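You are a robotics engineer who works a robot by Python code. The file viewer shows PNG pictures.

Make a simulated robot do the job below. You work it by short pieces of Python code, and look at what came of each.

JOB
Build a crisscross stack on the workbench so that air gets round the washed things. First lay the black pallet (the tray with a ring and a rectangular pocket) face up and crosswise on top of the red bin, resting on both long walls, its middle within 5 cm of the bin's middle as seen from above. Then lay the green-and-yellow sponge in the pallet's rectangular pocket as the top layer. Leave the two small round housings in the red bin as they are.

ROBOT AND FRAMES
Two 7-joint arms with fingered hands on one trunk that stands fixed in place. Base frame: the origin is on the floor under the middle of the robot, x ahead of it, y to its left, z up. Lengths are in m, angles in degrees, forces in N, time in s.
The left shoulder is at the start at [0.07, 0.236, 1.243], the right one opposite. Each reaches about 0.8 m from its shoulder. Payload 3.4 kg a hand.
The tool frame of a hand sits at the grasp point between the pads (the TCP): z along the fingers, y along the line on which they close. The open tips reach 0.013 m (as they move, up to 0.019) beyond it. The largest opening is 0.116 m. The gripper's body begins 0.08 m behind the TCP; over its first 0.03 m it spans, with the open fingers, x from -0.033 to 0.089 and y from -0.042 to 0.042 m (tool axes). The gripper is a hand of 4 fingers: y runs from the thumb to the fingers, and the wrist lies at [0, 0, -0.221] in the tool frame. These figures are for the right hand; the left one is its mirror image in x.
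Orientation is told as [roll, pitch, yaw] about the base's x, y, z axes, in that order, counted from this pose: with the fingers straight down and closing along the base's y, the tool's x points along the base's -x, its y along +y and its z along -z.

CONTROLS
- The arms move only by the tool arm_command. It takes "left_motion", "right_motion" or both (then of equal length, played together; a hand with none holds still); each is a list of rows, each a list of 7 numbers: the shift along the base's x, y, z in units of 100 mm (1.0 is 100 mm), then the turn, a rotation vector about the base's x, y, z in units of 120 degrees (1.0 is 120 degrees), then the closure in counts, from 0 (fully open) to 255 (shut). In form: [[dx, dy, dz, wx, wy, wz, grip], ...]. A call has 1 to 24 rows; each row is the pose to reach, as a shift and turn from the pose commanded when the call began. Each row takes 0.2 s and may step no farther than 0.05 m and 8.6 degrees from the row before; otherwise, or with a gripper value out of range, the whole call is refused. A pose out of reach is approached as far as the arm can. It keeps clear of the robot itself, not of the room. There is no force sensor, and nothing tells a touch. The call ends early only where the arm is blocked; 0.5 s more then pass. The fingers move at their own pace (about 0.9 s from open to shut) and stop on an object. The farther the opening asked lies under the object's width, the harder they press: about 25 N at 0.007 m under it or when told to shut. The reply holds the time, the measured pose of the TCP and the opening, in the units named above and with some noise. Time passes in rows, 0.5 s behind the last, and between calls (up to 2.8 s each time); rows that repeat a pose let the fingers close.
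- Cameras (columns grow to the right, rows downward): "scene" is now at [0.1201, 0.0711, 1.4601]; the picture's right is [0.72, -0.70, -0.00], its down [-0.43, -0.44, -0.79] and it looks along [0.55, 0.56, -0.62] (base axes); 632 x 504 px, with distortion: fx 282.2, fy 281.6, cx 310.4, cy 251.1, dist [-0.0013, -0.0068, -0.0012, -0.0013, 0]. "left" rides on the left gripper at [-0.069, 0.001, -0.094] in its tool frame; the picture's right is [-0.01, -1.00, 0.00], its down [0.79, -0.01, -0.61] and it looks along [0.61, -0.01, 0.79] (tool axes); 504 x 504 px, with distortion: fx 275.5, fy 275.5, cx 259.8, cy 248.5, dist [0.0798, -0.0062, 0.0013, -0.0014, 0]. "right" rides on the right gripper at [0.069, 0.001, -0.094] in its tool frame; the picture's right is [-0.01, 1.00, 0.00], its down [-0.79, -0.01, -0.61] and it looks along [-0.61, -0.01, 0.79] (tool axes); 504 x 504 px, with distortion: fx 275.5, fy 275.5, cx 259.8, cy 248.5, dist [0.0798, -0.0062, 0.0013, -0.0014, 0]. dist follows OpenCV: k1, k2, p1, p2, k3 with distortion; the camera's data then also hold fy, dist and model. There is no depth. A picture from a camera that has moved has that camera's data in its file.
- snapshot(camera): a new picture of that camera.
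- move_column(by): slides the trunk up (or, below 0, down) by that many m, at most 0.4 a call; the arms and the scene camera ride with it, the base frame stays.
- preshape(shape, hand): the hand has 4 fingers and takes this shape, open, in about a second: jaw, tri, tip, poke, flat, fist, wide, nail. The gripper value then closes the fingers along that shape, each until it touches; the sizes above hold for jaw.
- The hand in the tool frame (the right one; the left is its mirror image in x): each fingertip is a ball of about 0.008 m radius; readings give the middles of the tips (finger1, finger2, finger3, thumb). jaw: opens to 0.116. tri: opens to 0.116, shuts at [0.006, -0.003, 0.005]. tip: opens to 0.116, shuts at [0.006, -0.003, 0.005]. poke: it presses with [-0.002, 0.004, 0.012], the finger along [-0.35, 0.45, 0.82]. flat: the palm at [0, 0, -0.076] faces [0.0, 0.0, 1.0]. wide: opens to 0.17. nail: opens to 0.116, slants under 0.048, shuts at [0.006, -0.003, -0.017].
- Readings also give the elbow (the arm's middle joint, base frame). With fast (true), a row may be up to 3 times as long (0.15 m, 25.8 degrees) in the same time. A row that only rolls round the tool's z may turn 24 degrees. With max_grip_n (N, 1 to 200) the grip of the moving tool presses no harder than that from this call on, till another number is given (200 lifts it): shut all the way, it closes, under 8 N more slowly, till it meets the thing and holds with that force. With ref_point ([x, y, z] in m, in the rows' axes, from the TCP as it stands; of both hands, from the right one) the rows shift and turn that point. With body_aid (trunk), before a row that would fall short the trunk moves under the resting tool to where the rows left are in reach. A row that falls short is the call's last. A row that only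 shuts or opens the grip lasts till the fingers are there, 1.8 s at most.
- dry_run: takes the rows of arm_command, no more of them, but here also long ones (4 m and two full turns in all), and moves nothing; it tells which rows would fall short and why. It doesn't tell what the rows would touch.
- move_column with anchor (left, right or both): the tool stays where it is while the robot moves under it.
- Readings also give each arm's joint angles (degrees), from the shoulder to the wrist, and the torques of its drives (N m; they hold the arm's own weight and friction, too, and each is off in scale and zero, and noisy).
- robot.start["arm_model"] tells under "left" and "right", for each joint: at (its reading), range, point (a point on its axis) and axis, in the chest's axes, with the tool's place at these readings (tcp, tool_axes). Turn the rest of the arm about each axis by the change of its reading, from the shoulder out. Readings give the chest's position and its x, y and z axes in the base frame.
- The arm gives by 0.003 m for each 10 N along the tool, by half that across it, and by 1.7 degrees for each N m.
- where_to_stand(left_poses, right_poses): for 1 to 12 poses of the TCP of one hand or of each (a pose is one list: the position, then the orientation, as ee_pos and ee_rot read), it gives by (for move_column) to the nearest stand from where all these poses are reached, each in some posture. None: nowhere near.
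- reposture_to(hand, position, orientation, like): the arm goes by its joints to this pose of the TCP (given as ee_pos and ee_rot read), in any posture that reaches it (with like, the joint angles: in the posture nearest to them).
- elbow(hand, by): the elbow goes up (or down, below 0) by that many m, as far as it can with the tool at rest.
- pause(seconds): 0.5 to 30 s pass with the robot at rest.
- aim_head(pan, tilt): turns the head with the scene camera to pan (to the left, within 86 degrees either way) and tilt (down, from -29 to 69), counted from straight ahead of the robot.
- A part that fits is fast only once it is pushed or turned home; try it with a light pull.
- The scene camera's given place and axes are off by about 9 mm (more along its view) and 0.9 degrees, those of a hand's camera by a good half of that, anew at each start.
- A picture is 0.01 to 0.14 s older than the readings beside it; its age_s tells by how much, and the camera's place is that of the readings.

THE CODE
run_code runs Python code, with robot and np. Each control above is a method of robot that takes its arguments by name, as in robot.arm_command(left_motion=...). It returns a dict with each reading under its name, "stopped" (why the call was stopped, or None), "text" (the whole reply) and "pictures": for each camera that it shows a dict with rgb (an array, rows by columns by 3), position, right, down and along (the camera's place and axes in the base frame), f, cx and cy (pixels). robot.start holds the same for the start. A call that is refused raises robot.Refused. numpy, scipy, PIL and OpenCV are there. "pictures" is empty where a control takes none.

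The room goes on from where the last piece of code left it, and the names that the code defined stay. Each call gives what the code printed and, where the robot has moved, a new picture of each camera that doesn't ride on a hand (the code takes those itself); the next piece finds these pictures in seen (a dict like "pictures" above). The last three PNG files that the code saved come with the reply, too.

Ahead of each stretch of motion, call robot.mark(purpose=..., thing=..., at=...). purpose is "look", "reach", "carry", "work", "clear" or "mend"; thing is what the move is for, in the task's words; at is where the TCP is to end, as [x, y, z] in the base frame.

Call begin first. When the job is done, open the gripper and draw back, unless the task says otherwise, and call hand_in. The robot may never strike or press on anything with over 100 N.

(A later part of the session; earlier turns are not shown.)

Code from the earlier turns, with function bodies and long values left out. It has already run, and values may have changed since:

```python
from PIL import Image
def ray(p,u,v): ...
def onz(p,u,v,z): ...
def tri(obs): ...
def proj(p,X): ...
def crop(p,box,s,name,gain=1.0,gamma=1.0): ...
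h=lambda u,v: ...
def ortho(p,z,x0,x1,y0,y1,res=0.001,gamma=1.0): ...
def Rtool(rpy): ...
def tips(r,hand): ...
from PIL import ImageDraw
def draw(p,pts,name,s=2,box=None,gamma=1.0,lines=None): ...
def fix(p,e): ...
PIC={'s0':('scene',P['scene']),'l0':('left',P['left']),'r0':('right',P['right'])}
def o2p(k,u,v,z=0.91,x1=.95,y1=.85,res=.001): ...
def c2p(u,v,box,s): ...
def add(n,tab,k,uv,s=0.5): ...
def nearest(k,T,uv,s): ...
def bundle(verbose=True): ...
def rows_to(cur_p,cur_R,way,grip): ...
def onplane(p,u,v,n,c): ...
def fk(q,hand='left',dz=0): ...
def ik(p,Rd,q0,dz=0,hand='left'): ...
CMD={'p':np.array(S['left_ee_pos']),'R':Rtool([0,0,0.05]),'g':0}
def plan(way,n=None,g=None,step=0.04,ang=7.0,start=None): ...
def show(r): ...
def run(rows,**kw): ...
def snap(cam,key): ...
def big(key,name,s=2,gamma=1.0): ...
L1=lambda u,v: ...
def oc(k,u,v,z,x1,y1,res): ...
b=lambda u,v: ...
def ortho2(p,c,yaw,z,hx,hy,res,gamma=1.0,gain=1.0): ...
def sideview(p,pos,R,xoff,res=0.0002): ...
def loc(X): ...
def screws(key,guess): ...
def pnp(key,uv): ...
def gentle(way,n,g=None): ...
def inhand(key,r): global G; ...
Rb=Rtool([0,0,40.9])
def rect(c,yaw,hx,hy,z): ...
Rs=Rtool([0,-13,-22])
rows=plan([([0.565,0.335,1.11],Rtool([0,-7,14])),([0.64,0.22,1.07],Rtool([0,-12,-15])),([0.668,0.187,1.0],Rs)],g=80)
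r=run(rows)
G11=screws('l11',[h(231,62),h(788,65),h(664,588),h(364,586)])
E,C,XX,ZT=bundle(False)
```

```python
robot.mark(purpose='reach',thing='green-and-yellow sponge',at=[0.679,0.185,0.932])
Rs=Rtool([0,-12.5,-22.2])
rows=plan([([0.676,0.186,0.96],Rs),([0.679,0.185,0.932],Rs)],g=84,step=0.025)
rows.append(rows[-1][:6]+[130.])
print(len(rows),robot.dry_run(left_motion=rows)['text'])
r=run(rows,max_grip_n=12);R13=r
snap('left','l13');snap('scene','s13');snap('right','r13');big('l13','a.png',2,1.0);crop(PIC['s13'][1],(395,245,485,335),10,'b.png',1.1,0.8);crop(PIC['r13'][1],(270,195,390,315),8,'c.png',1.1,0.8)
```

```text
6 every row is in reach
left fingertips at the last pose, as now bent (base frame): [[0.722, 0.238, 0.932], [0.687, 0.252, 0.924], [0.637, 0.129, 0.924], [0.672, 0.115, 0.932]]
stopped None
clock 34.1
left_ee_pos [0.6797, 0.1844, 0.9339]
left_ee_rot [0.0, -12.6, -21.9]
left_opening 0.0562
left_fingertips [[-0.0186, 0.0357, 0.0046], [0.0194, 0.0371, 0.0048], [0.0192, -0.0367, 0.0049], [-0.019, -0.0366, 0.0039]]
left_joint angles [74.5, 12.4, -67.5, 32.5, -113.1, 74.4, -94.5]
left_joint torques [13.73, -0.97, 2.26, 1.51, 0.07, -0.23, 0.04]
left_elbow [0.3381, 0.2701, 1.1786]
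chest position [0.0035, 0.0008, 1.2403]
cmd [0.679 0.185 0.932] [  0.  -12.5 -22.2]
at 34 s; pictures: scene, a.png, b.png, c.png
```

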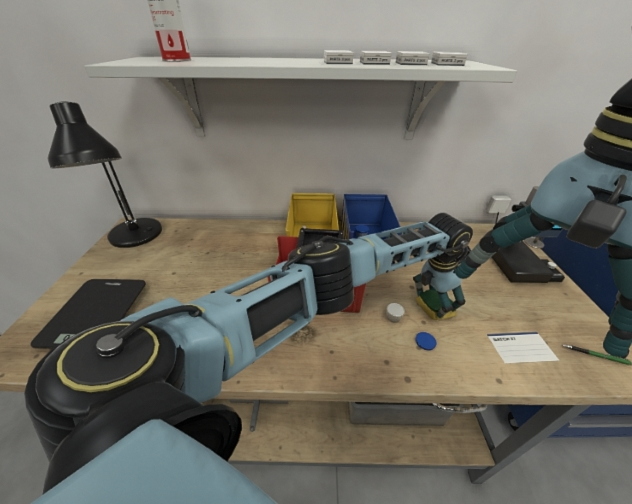

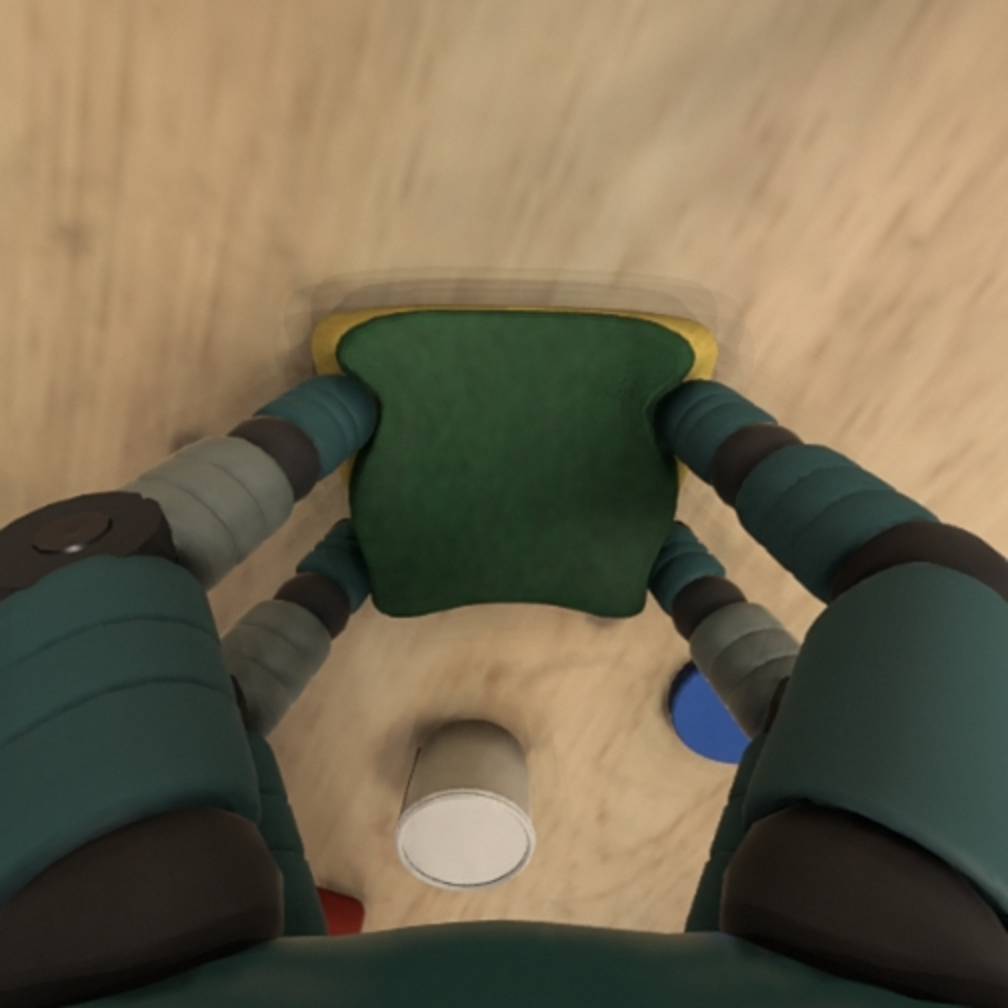

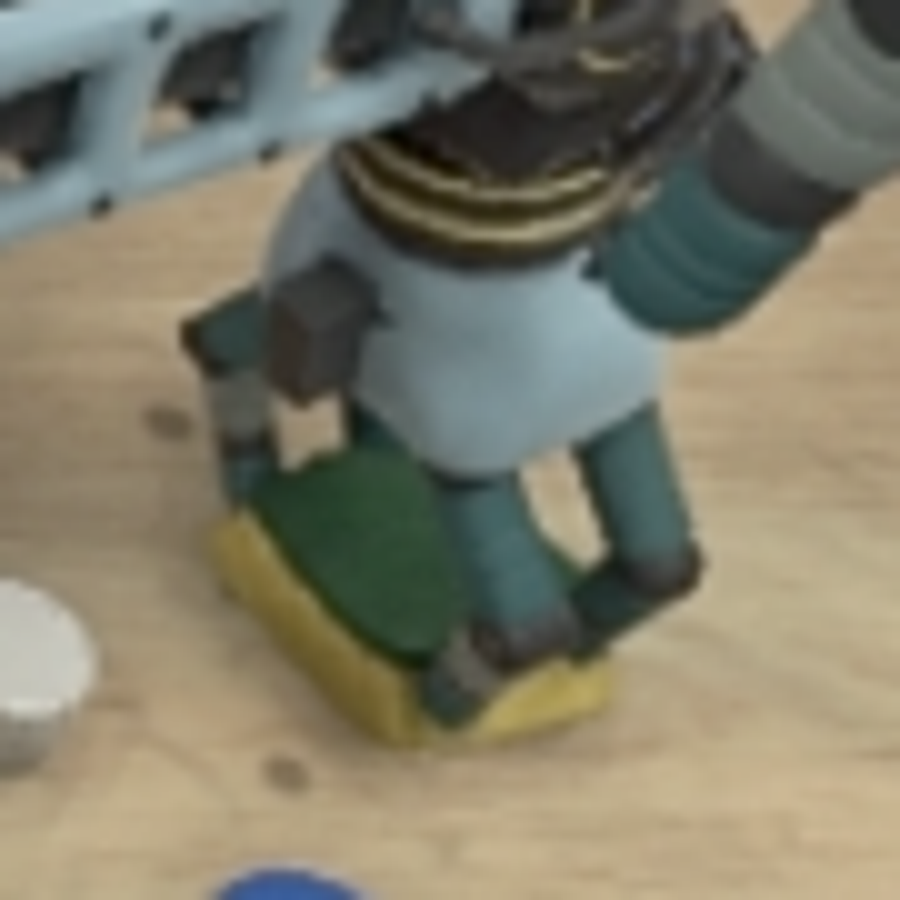

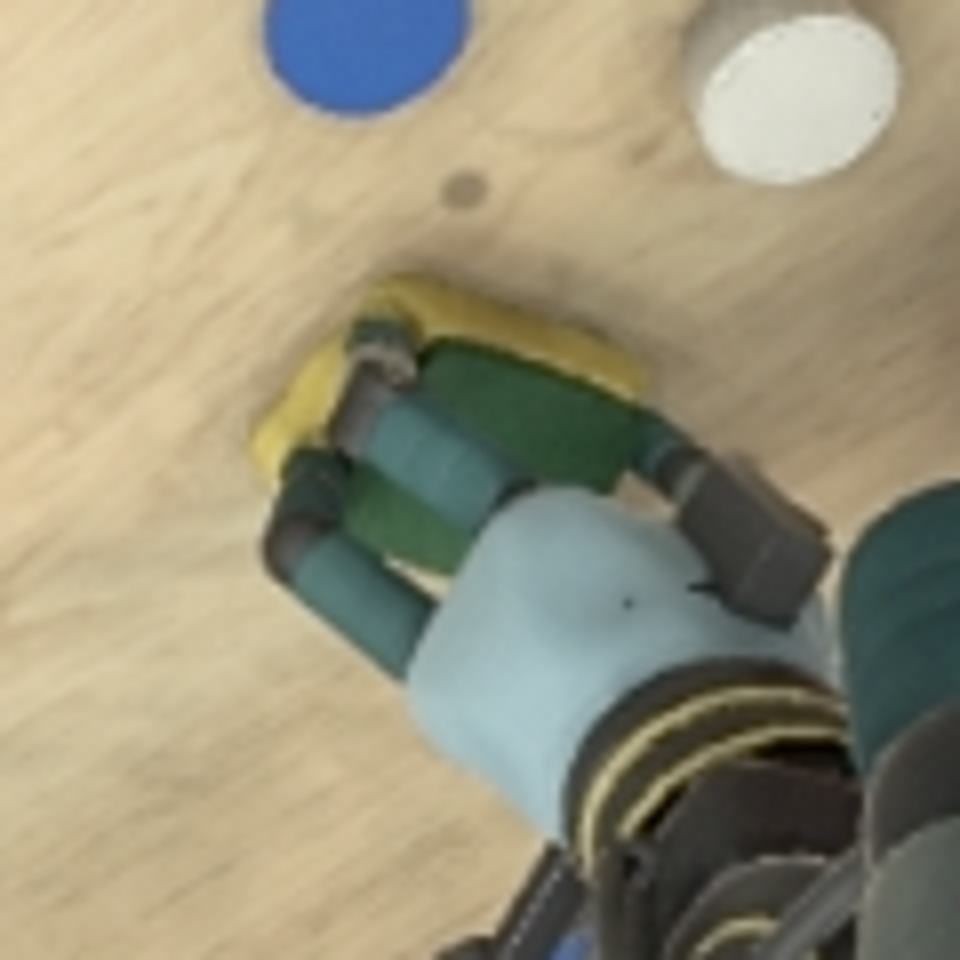

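```python
SC=np.array([0.6818,0.1840])
def grid(a,res,hx,hy,rects):
    im=Image.fromarray(a);d=ImageDraw.Draw(im)
    for (x0,x1,y0,y1) in rects: d.rectangle([(hy-y1)/res,(hx-x1)/res,(hy-y0)/res,(hx-x0)/res],outline=(0,255,255))
    return np.array(im)
Image.fromarray(np.hstack([grid(ortho2(C[k],SC,-22.3,0.903,0.06,0.07,0.00025,0.8),0.00025,0.06,0.07,[(-0.0325,0.0325,-0.0475,0.0475)]) for k in ['l13','r13','s13']])).save('a.png')
print(tips(R13,'left'))
```

```text
[[0.7108 0.2104 0.9335]
 [0.6769 0.2255 0.925 ]
 [0.6496 0.1569 0.9249]
 [0.684  0.1432 0.9342]]
at 34 s; pictures: a.png
```

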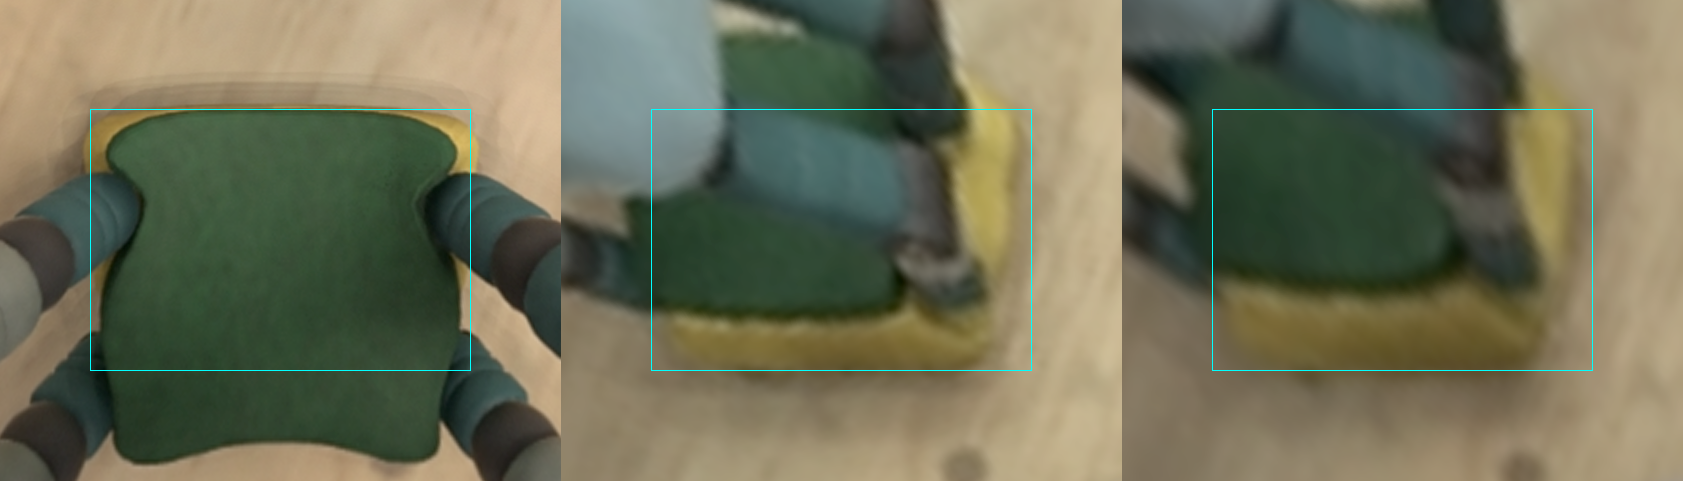

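```python
robot.mark(purpose='mend',thing='green-and-yellow sponge',at=[0.680,0.185,0.9255])
rows=[[0,0,0,0,0,0,90.],[0.005,0,-0.04,0,0,0,90.],[0.01,0,-0.07,0,0,0,90.],[0.01,0,-0.07,0,0,0,130.]]
print(robot.dry_run(left_motion=rows)['text'])
r=run(rows,max_grip_n=8);R14=r
snap('left','l14');snap('scene','s14');snap('right','r14');big('l14','b.png',2,1.0)
Image.fromarray(np.hstack([grid(ortho2(C[k],SC,-22.3,0.903,0.06,0.07,0.00025,0.8),0.00025,0.06,0.07,[(-0.0325,0.0325,-0.0475,0.0475)]) for k in ['l14','r14','s14']])).save('a.png')
print(tips(R14,'left'))
```

```text
every row is in reach
left fingertips at the last pose, as now bent (base frame): [[0.712, 0.21, 0.925], [0.678, 0.225, 0.916], [0.65, 0.157, 0.916], [0.684, 0.143, 0.926]]
stopped None
clock 37.9
left_ee_pos [0.6806, 0.185, 0.926]
left_ee_rot [0.0, -12.6, -22.2]
left_opening 0.0724
left_fingertips [[-0.0193, 0.0462, 0.0034], [0.0192, 0.0455, 0.0044], [0.0189, -0.0461, 0.0046], [-0.019, -0.0436, 0.0037]]
left_joint angles [74.1, 11.5, -67.6, 30.5, -113.0, 73.3, -95.5]
left_joint torques [15.01, 0.5, 2.67, 1.8, 0.0, -0.14, 0.02]
left_elbow [0.3376, 0.2648, 1.1755]
chest position [0.004, 0.0006, 1.2401]
cmd [0.68  0.185 0.925] [  0.  -12.5 -22.2]
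[[0.7162 0.2204 0.9269]
 [0.6813 0.2338 0.9175]
 [0.647  0.1489 0.9174]
 [0.682  0.1373 0.9265]]
at 38 s; pictures: scene, b.png, a.png
```

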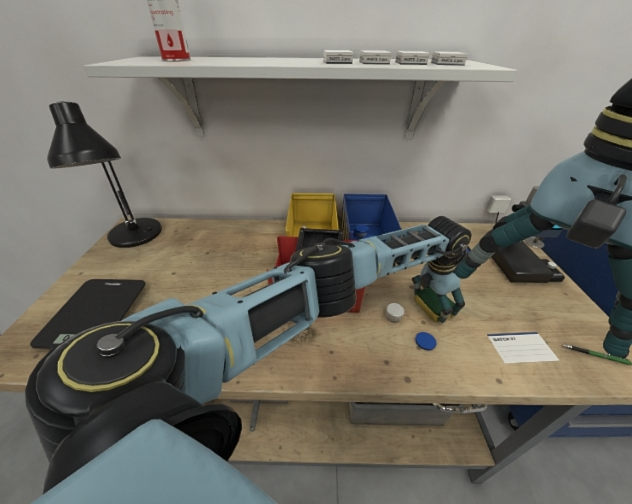

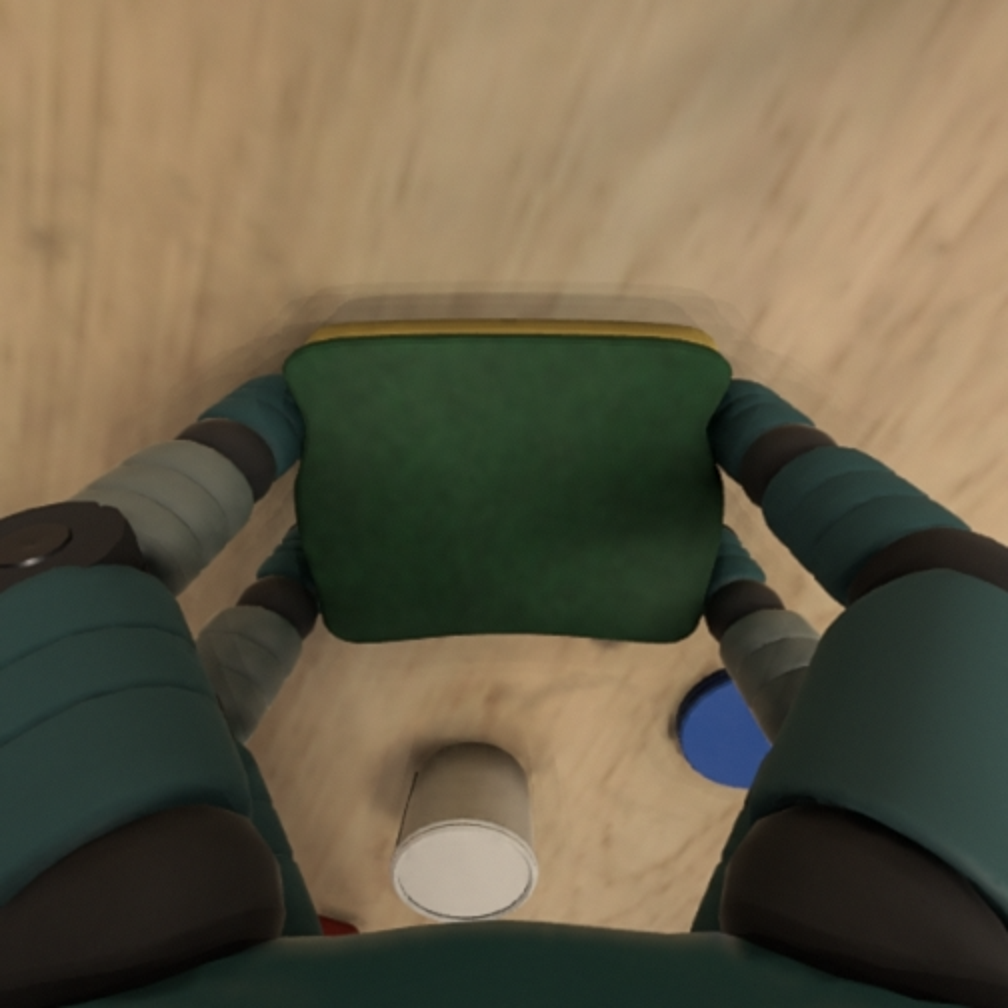

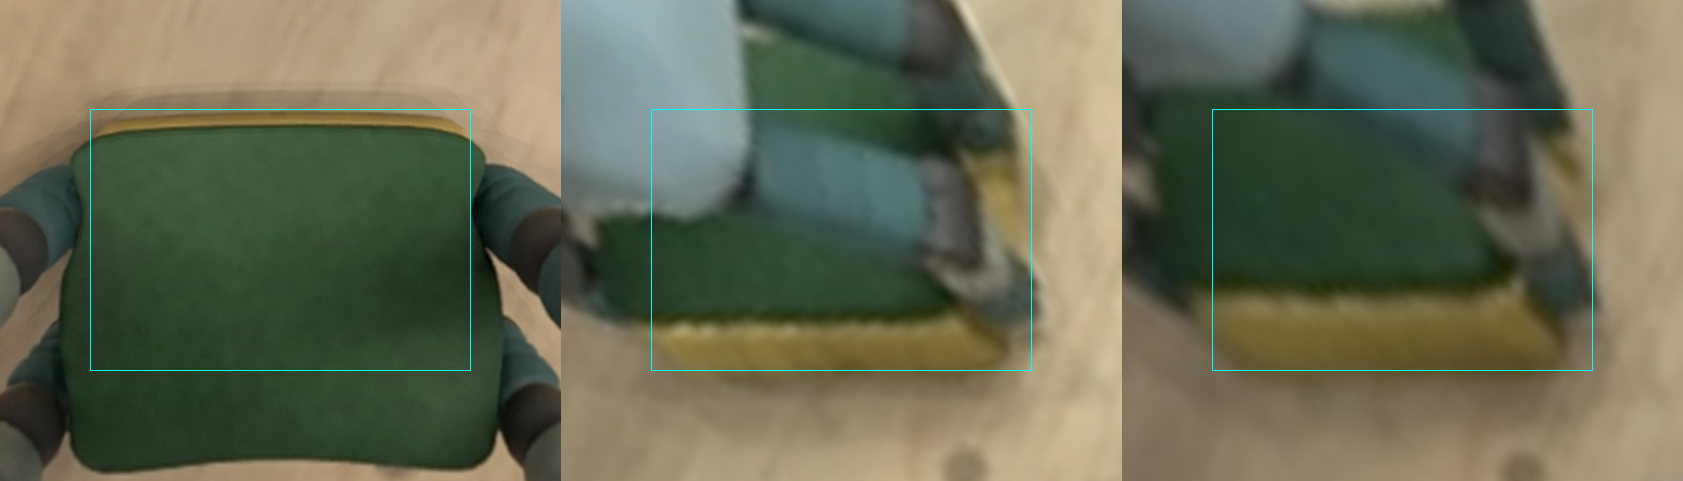

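```python
PAL=pnp('l11',G11)[0];a=np.radians(PAL[5]);px=np.array([np.cos(a),np.sin(a),0]);py=np.array([-np.sin(a),np.cos(a),0])
PK=PAL[:3]+0.0384*px;T=PK-0.001*px+0.0005*py;print(PK,T)
Rk=Rtool([0,-12.5,41.1])
robot.mark(purpose='carry',thing='green-and-yellow sponge',at=[T[0],T[1],1.065])
rows=gentle([([0.672,0.188,0.975],Rs),([0.635,0.25,1.075],Rtool([0,-12.5,-6])),([0.575,0.375,1.115],Rtool([0,-12.5,24])),([T[0],T[1],1.09],Rk)],20)
print(np.linalg.norm(np.diff(np.array(rows)[:,:3],axis=0),axis=1).max(),robot.dry_run(left_motion=rows)['text'])
r=run(rows,max_grip_n=11);R15=r
snap('left','l15');snap('scene','s15');snap('right','r15');big('l15','a.png',2,0.7);crop(PIC['s15'][1],(275,195,375,295),10,'b.png',1.1,0.7)
```

```text
[0.5378 0.4622 1.0501] [0.5367 0.4619 1.0501]
0.3112233544916661 every row is in reach
left fingertips at the last pose, as now bent (base frame): [[0.521, 0.508, 1.091], [0.493, 0.484, 1.082], [0.553, 0.415, 1.082], [0.58, 0.44, 1.091]]
stopped None
clock 43.1
left_ee_pos [0.5359, 0.4623, 1.0899]
left_ee_rot [0.1, -12.5, 40.9]
left_opening 0.0726
left_fingertips [[-0.0188, 0.0469, 0.0037], [0.0191, 0.0473, 0.0038], [0.0189, -0.0461, 0.0046], [-0.019, -0.0436, 0.0037]]
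left_joint angles [76.0, 64.7, -58.7, 82.0, -109.5, 100.0, -37.3]
left_joint torques [11.2, 1.68, 5.24, 0.61, -0.28, -0.23, 0.03]
left_elbow [0.2095, 0.4735, 1.2212]
chest position [0.004, 0.0031, 1.2406]
cmd [0.5367 0.4619 1.09  ] [  0.  -12.5  41.1]
at 43 s; pictures: scene, a.png, b.png
```

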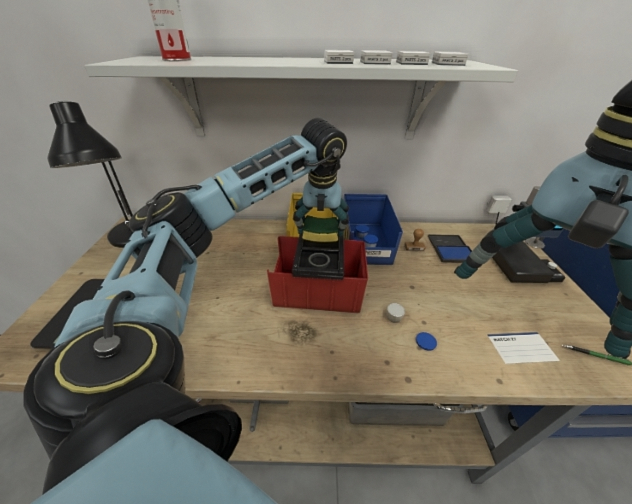

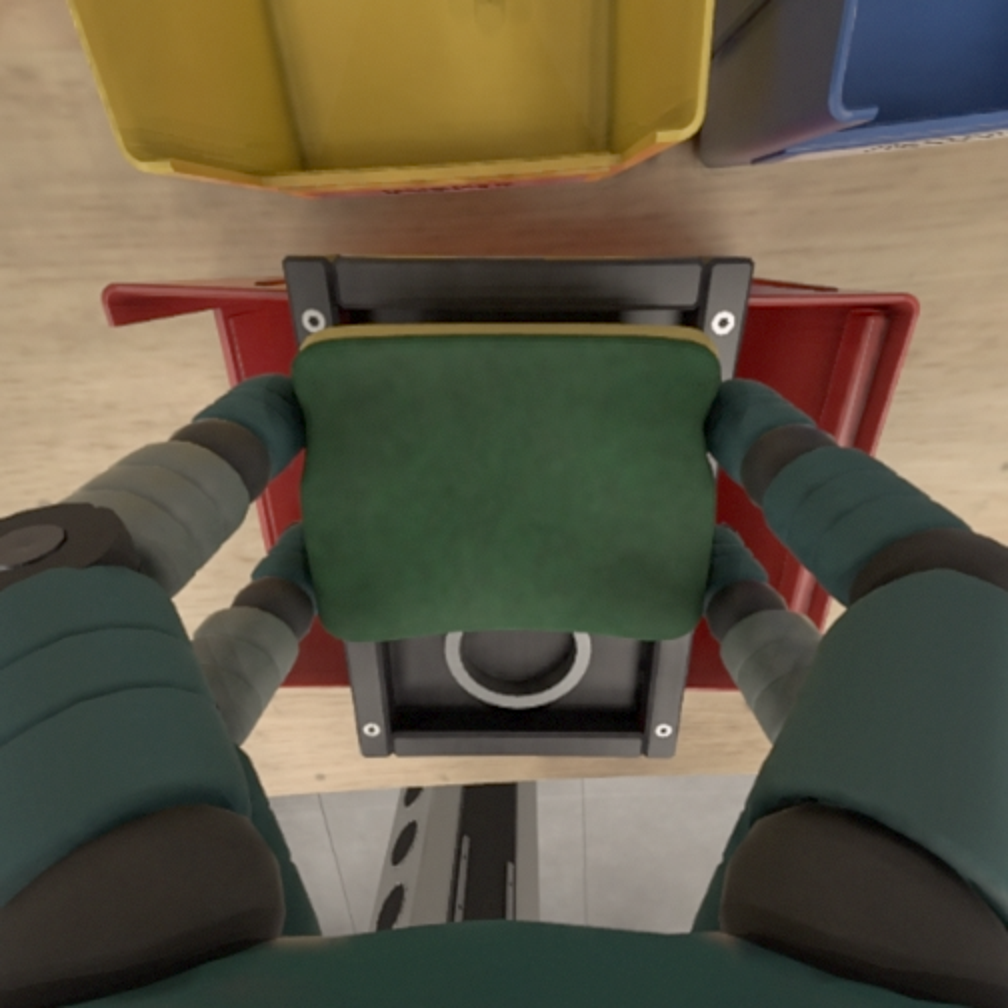

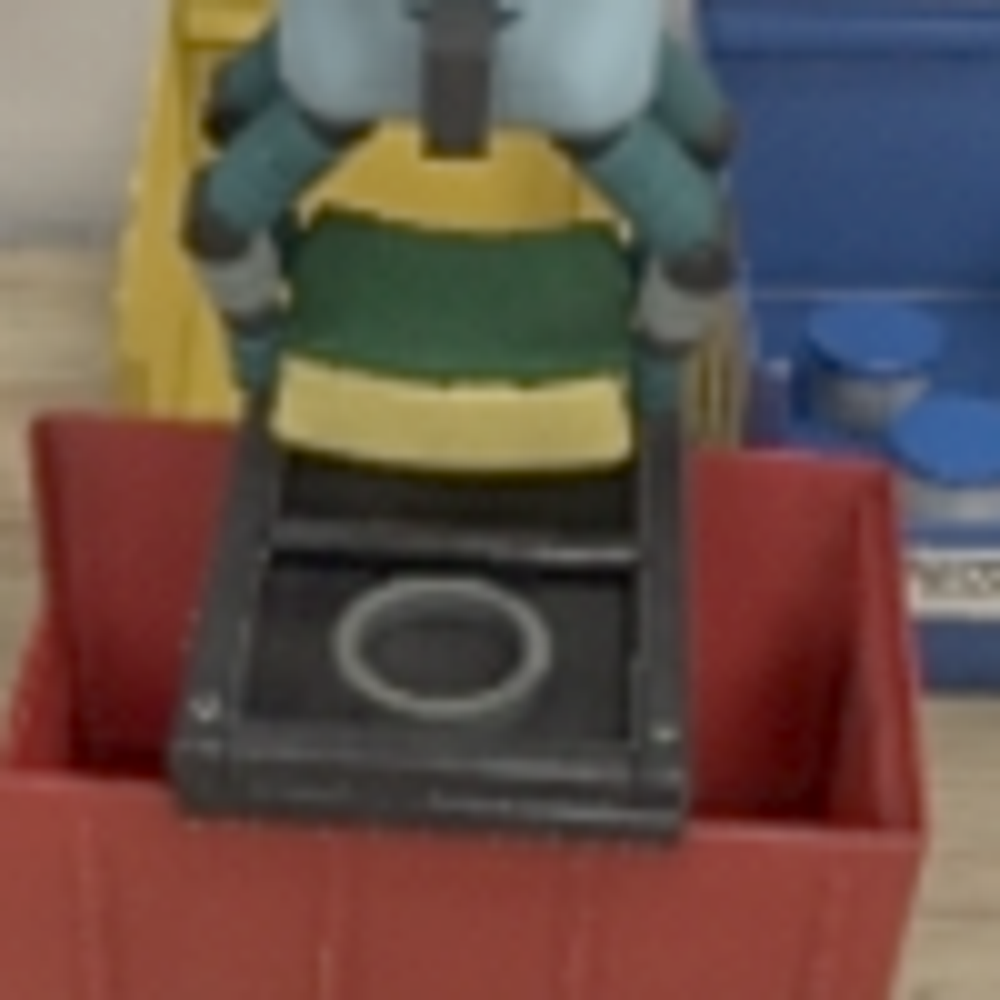

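```python
def screws2(key,guess,rads):
    g=PIC[key][1]['rgb'].astype(float).mean(2);out=[]
    yy,xx=np.mgrid[:g.shape[0],:g.shape[1]]
    for (u,v),rad in zip(guess,rads):
        for it in range(4):
            m=(xx-u)**2+(yy-v)**2<rad**2
            lo=np.percentile(g[m],30);mx=g[m].max();w=m&(g>lo+0.55*(mx-lo));u,v=xx[w].mean(),yy[w].mean()
        out.append((u,v))
    return np.array(out)
G15=screws2('l15',[h(313,321),h(723,323),h(663,730),h(371,730)],[8,8,5.5,5.5]);PAL2,e=pnp('l15',G15);print(PAL2,e)
a=np.radians(PAL2[5]);px=np.array([np.cos(a),np.sin(a),0]);py=np.array([-np.sin(a),np.cos(a),0]);PK=PAL2[:3]+0.0384*px
pl=lambda X:np.array([(X-PK)@px,(X-PK)@py,X[2]-PK[2]])
l15=C['l15'];print('cam',pl(l15['position']),'tcp',pl(np.array(R15['left_ee_pos'])),'tips',[pl(t) for t in tips(R15,'left')])
for z in [1.062,1.066,1.075]:
    print(z,'far yellow',[pl(onz(l15,*h(u,v),z)) for u,v in [(303,342),(360,324),(510,323),(660,326),(714,345)]])
for z in [1.090,1.096]:
    print(z,'green',[pl(onz(l15,*h(u,v),z)) for u,v in [(292,368),(510,335),(721,372),(360,641),(510,630),(660,640),(303,490),(716,490)]])
s15=C['s15'];f=lambda u,v:c2p(u,v,(275,195),10)
print('scene screws',[pl(onz(s15,*f(u,v),PK[2])) for u,v in [(205,708),(663,733)]], 'expected',-0.0384-0.0695)
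for xx in [-0.0325]:
    print('near face',[pl(onplane(s15,*f(u,v),px,px@PK+xx)) for u,v in [(272,445),(450,482),(633,470),(280,355),(450,385),(630,375)]])
```

```text
[ 0.5092  0.4362  1.0506 -0.0434 -0.3966 41.1374] 0.2519296021948776
cam [ 0.0483 -0.0006  0.1476] tcp [-0.0011  0.0021  0.0393] tips [array([0.0182, 0.0489, 0.0399]), array([-0.0187,  0.0495,  0.0316]), array([-0.0187, -0.0439,  0.0307]), array([ 0.0181, -0.0416,  0.0397])]
1.062 far yellow [array([0.0275, 0.0509, 0.0114]), array([0.0318, 0.037 , 0.0114]), array([0.0324, 0.0019, 0.0114]), array([ 0.0317, -0.0334,  0.0114]), array([ 0.0273, -0.0467,  0.0114])]
1.066 far yellow [array([0.0281, 0.0494, 0.0154]), array([0.0323, 0.0359, 0.0154]), array([0.0329, 0.0018, 0.0154]), array([ 0.0322, -0.0325,  0.0154]), array([ 0.0279, -0.0453,  0.0154])]
1.075 far yellow [array([0.0295, 0.046 , 0.0244]), array([0.0334, 0.0334, 0.0244]), array([0.0339, 0.0016, 0.0244]), array([ 0.0333, -0.0303,  0.0244]), array([ 0.0293, -0.0423,  0.0244])]
1.09 green [array([0.0269, 0.0432, 0.0394]), array([0.0335, 0.0014, 0.0394]), array([ 0.0266, -0.0393,  0.0394]), array([-0.038 ,  0.0377,  0.0394]), array([-0.0349,  0.0017,  0.0394]), array([-0.0375, -0.0344,  0.0394]), array([0.0014, 0.0452, 0.0394]), array([ 0.0018, -0.0422,  0.0394])]
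1.096 green [array([0.0281, 0.0407, 0.0454]), array([0.0343, 0.0013, 0.0454]), array([ 0.0278, -0.0372,  0.0454]), array([-0.0332,  0.0355,  0.0454]), array([-0.0303,  0.0015,  0.0454]), array([-0.0328, -0.0325,  0.0454]), array([0.004 , 0.0427, 0.0454]), array([ 0.0044, -0.0398,  0.0454])]
scene screws [array([-0.1125,  0.0521,  0.    ]), array([-0.1114, -0.0504,  0.    ])] expected -0.1079
near face [array([-0.0325,  0.0456,  0.0158]), array([-0.0325,  0.002 ,  0.0076]), array([-0.0325, -0.042 ,  0.0143]), array([-0.0325,  0.0433,  0.0423]), array([-0.0325,  0.0028,  0.0363]), array([-0.0325, -0.0395,  0.042 ])]
at 43 s; pictures: none, as the robot has not moved
```

```python
T2=CMD['p']+0.0008*px-0.002*py
robot.mark(purpose='carry',thing='green-and-yellow sponge',at=[T2[0],T2[1],1.067])
r=run(gentle([([T2[0],T2[1],1.083],Rk),([T2[0],T2[1],1.0668],Rk)],6));R16=r
snap('left','l16');snap('scene','s16');big('l16','a.png',2,0.7);crop(PIC['s16'][1],(275,195,375,295),10,'b.png',1.1,0.7)
print([pl(t) for t in tips(R16,'left')])
```

```text
stopped None
clock 44.6
left_ee_pos [0.5381, 0.4596, 1.0671]
left_ee_rot [0.1, -12.6, 40.9]
left_opening 0.0726
left_fingertips [[-0.0188, 0.0469, 0.0037], [0.0191, 0.0473, 0.0038], [0.0189, -0.0461, 0.0046], [-0.019, -0.0436, 0.0037]]
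left_joint angles [73.3, 65.1, -59.4, 83.0, -109.7, 96.9, -36.3]
left_joint torques [9.71, 2.75, 5.05, 1.17, -0.09, -0.28, 0.07]
left_elbow [0.2056, 0.4715, 1.2129]
chest position [0.0037, 0.003, 1.2406]
cmd [0.5387 0.4609 1.0668] [ -0.  -12.5  41.1]
[array([0.0181, 0.0454, 0.0171]), array([-0.0189,  0.046 ,  0.0087]), array([-0.0188, -0.0474,  0.0078]), array([ 0.018 , -0.0451,  0.017 ])]
at 45 s; pictures: scene, a.png, b.png
```

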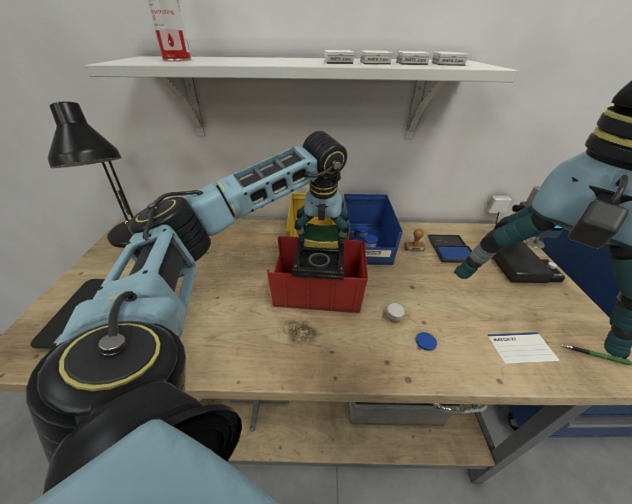

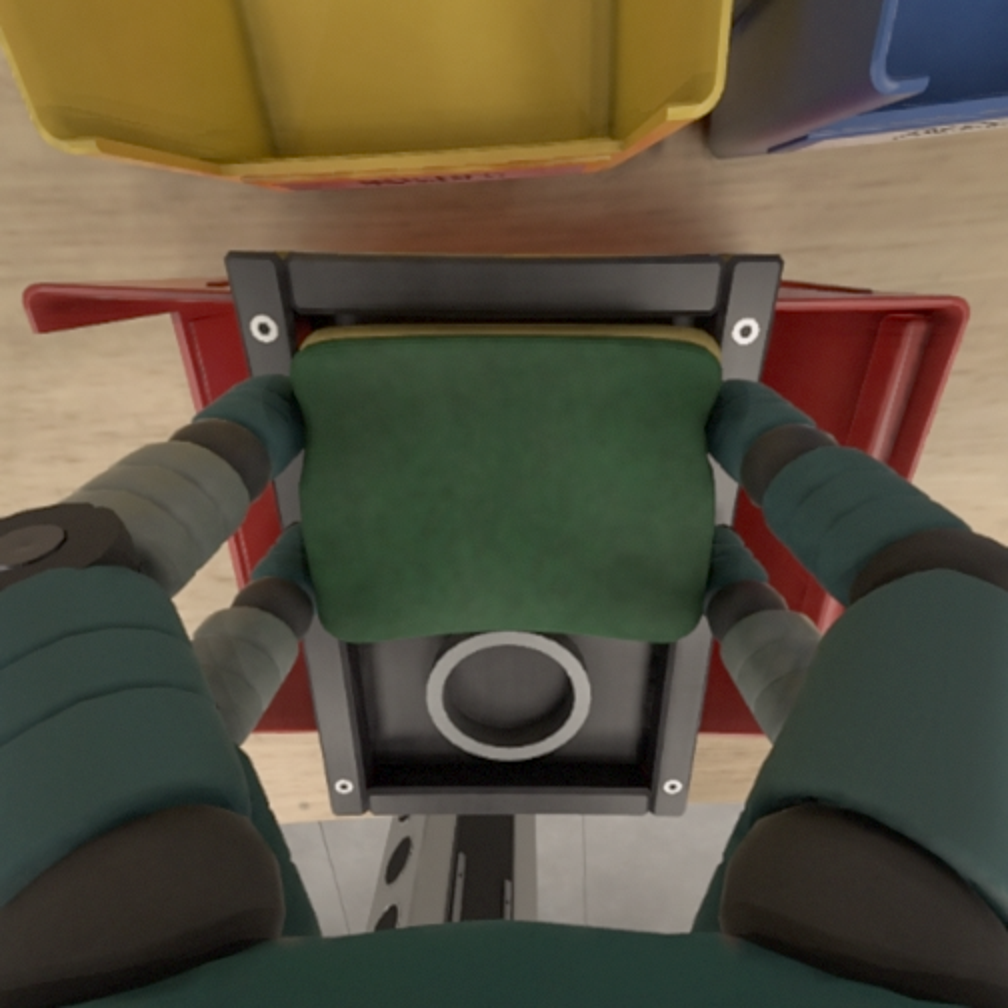

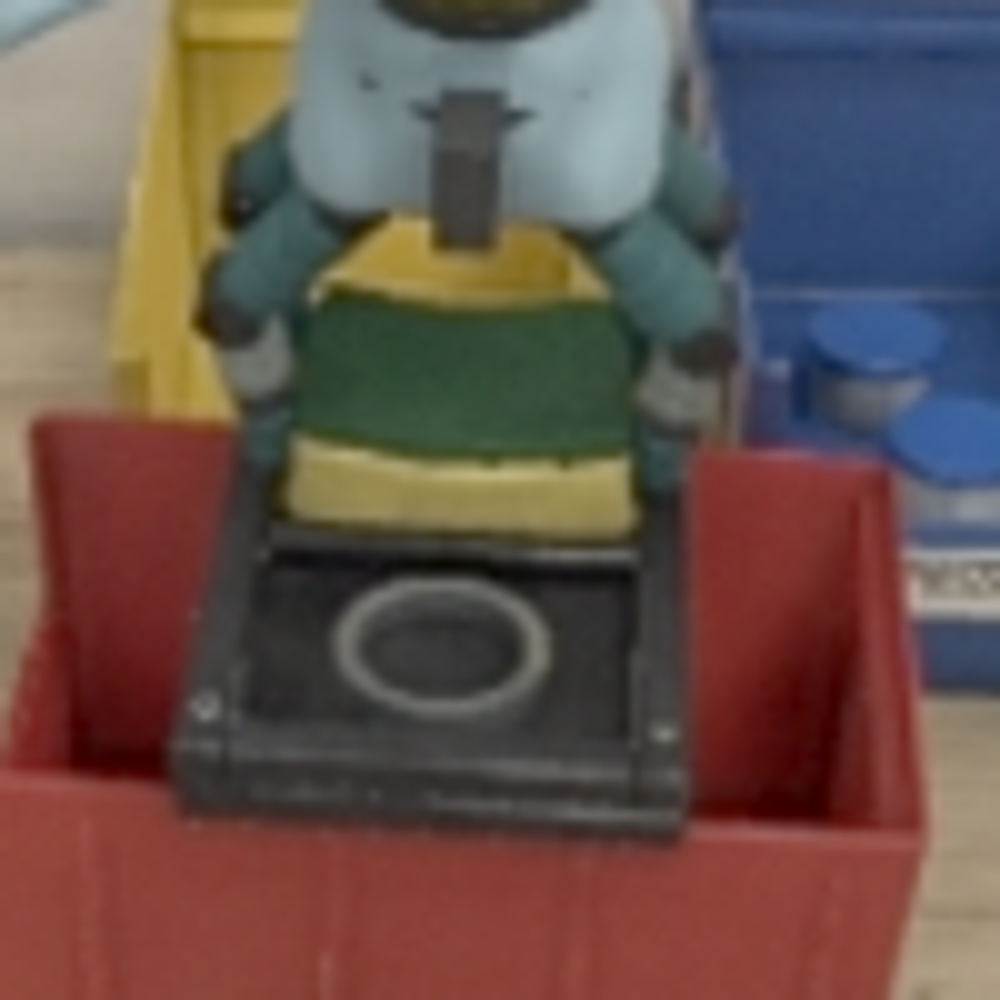

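```python
G16=screws2('l16',[h(264,328),h(745,331),h(673,786),h(344,786)],[9,9,5.5,5.5]);PAL3,e=pnp('l16',G16);print(PAL3,e)
a=np.radians(PAL3[5]);px=np.array([np.cos(a),np.sin(a),0]);py=np.array([-np.sin(a),np.cos(a),0]);PK=PAL3[:3]+0.0384*px
W=lambda x,y,z:PK+x*px+y*py+np.array([0,0,z])
l16=C['l16'];s16=dict(C['s16'])
off=np.mean([np.array(f(205,708))-proj(s16,W(-0.1079,0.0517,0))[0],np.array(f(663,733))-proj(s16,W(-0.1079,-0.0517,0))[0]],0);print('off',off)
s16['cx']+=off[0];s16['cy']+=off[1]
L=[[W(-0.0334,0.045,0),W(-0.0334,-0.045,0),W(0.0334,-0.045,0),W(0.0334,0.045,0),W(-0.0334,0.045,0)],[W(-0.0434,0.045,0),W(-0.0434,-0.045,0)],rect(PAL3,PAL3[5],0.0833,0.057,PAL3[2])]
draw(s16,None,'b.png',16,(290,210,352,280),0.7,L);draw(l16,None,'a.png',3,(90,110,420,420),0.7,L)
print('cam',pl(l16['position']))
for z in [0.016,0.020,0.024]:
    print(z,'near green edge l',pl(onz(l16,*h(510,631),PK[2]+z)),pl(onz(l16,*h(360,642),PK[2]+z)),'s',pl(onz(s16,*f(460,448),PK[2]+z)),pl(onz(s16,*f(310,428),PK[2]+z)),'far',pl(onz(l16,*h(510,336),PK[2]+z)),pl(onz(s16,*f(470,312),PK[2]+z)))
print('far yellow',[pl(onz(l16,*h(510,324),PK[2]+z)) for z in [-0.008,0,0.008]])
```

```text
[ 0.5089  0.436   1.0491 -0.0878 -0.1263 41.2748] 0.03010411970461746
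off [-0.5647  0.5344]
cam [ 0.0477 -0.0033  0.1251]
0.016 near green edge l [-0.0368 -0.0011  0.016 ] [-0.0398  0.0353  0.016 ] s [-0.0248 -0.0012  0.016 ] [-0.0198  0.0361  0.016 ] far [ 0.0325 -0.0014  0.016 ] [ 0.0362 -0.0005  0.016 ]
0.02 near green edge l [-0.0337 -0.0012  0.02  ] [-0.0366  0.0339  0.02  ] s [-0.0304 -0.0013  0.02  ] [-0.0254  0.0356  0.02  ] far [ 0.033  -0.0014  0.02  ] [ 0.03   -0.0007  0.02  ]
0.024 near green edge l [-0.0306 -0.0012  0.024 ] [-0.0334  0.0324  0.024 ] s [-0.0359 -0.0015  0.024 ] [-0.031  0.035  0.024] far [ 0.0336 -0.0015  0.024 ] [ 0.0238 -0.0009  0.024 ]
far yellow [array([ 0.0318, -0.0009, -0.008 ]), array([ 0.0327, -0.0011,  0.    ]), array([ 0.0337, -0.0012,  0.008 ])]
at 45 s; pictures: b.png, a.png
```

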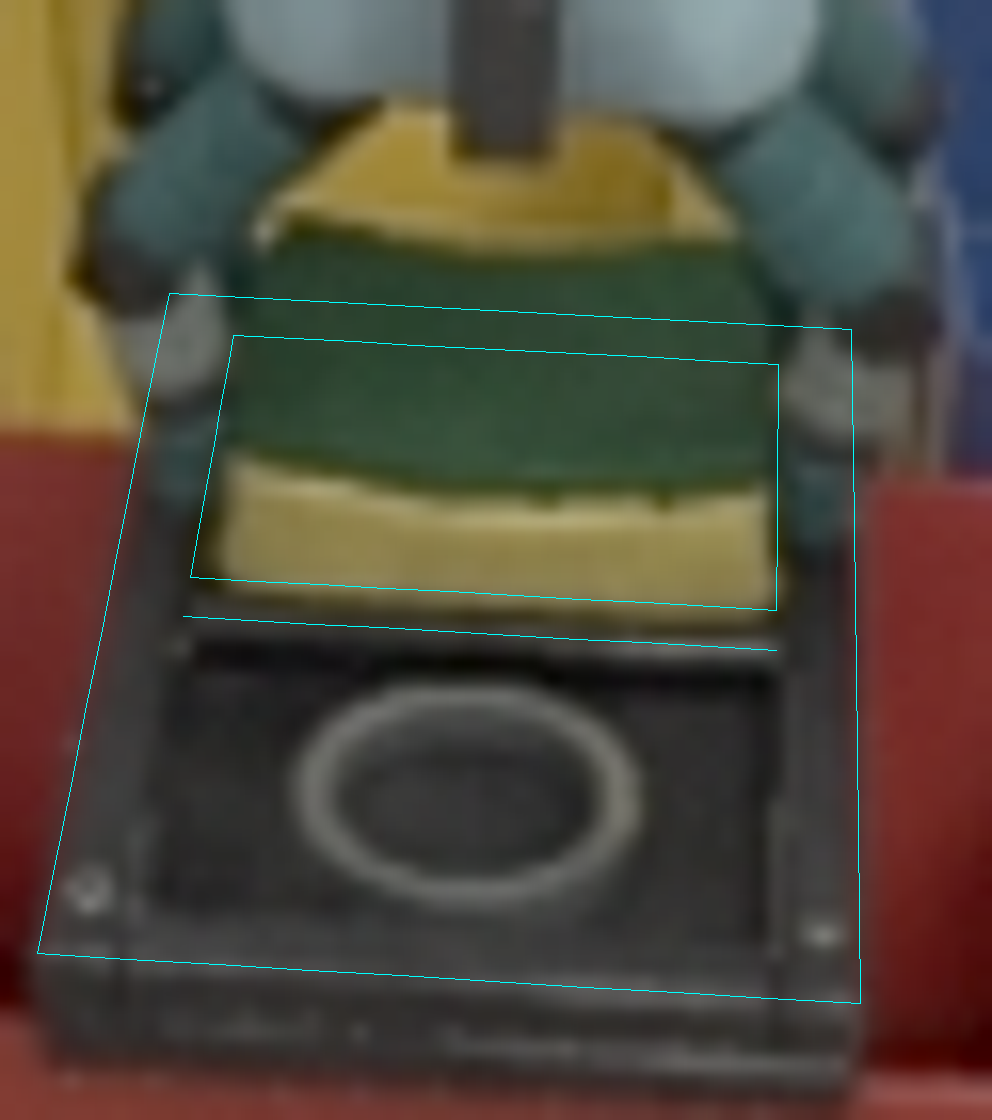

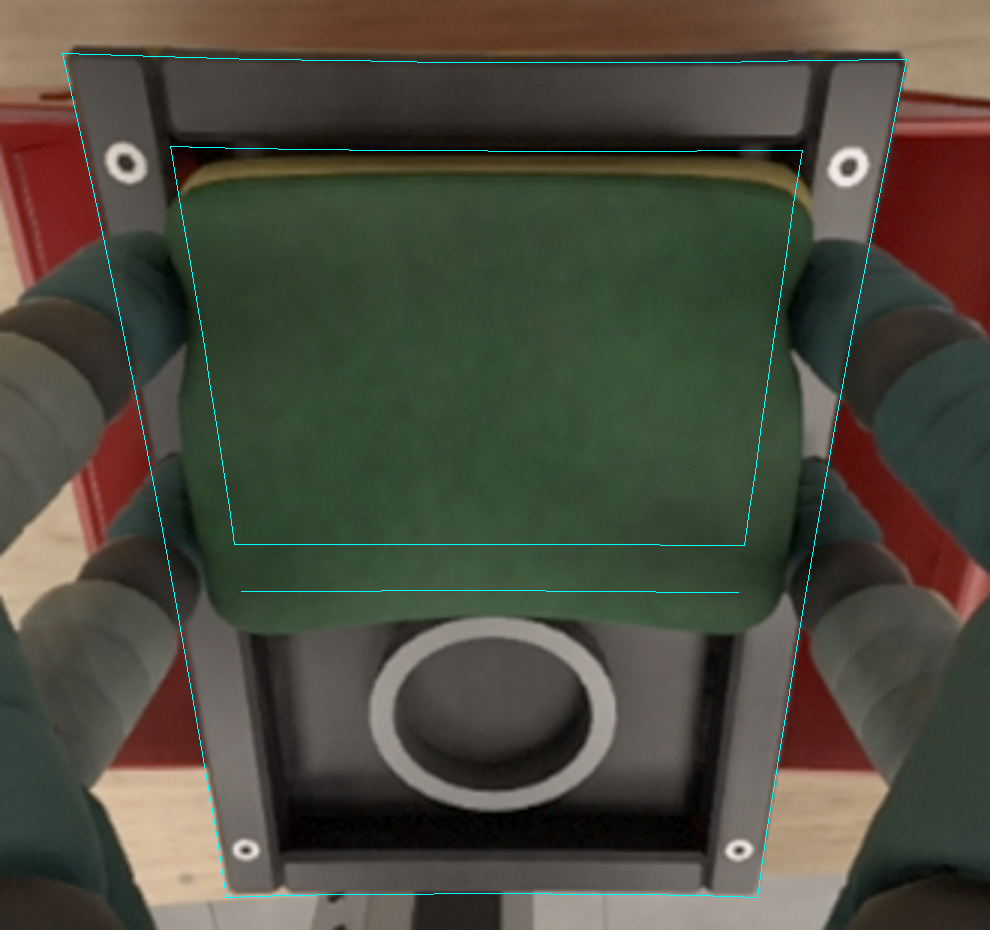

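```python
robot.mark(purpose='clear',thing='green-and-yellow sponge',at=[CMD['p'][0]-0.004,CMD['p'][1]-0.004,1.115])
rows=[[0,0,0.005,0,0,0,100.],[0,0,0.02,0,0,0,80.],[0,0,0.10,0,0,0,75.],[-0.02,-0.02,0.30,0,0,0,75.],[-0.04,-0.04,0.48,0,0,0,75.]]
rows=[[0,0,0,0,0,0,98.]]+rows[1:]
r=run(rows);R17=r
snap('left','l17');snap('scene','s17');big('l17','a.png',2,0.7);crop(PIC['s17'][1],(275,195,375,295),10,'b.png',1.1,0.7)
```

```text
stopped None
clock 46.8
left_ee_pos [0.5356, 0.4555, 1.1164]
left_ee_rot [0.1, -12.6, 40.9]
left_opening 0.119
left_fingertips [[-0.0183, 0.0682, 0.0033], [0.0186, 0.0686, 0.0037], [0.0189, -0.068, 0.0026], [-0.0192, -0.0684, 0.0043]]
left_joint angles [79.0, 63.3, -57.6, 81.9, -109.5, 104.1, -37.0]
left_joint torques [11.18, 1.15, 4.97, 0.64, -0.26, -0.16, 0.01]
left_elbow [0.215, 0.4709, 1.2274]
chest position [0.0039, 0.0029, 1.2406]
cmd [0.5347 0.4569 1.1148] [ -0.  -12.5  41.1]
at 47 s; pictures: scene, a.png, b.png
```

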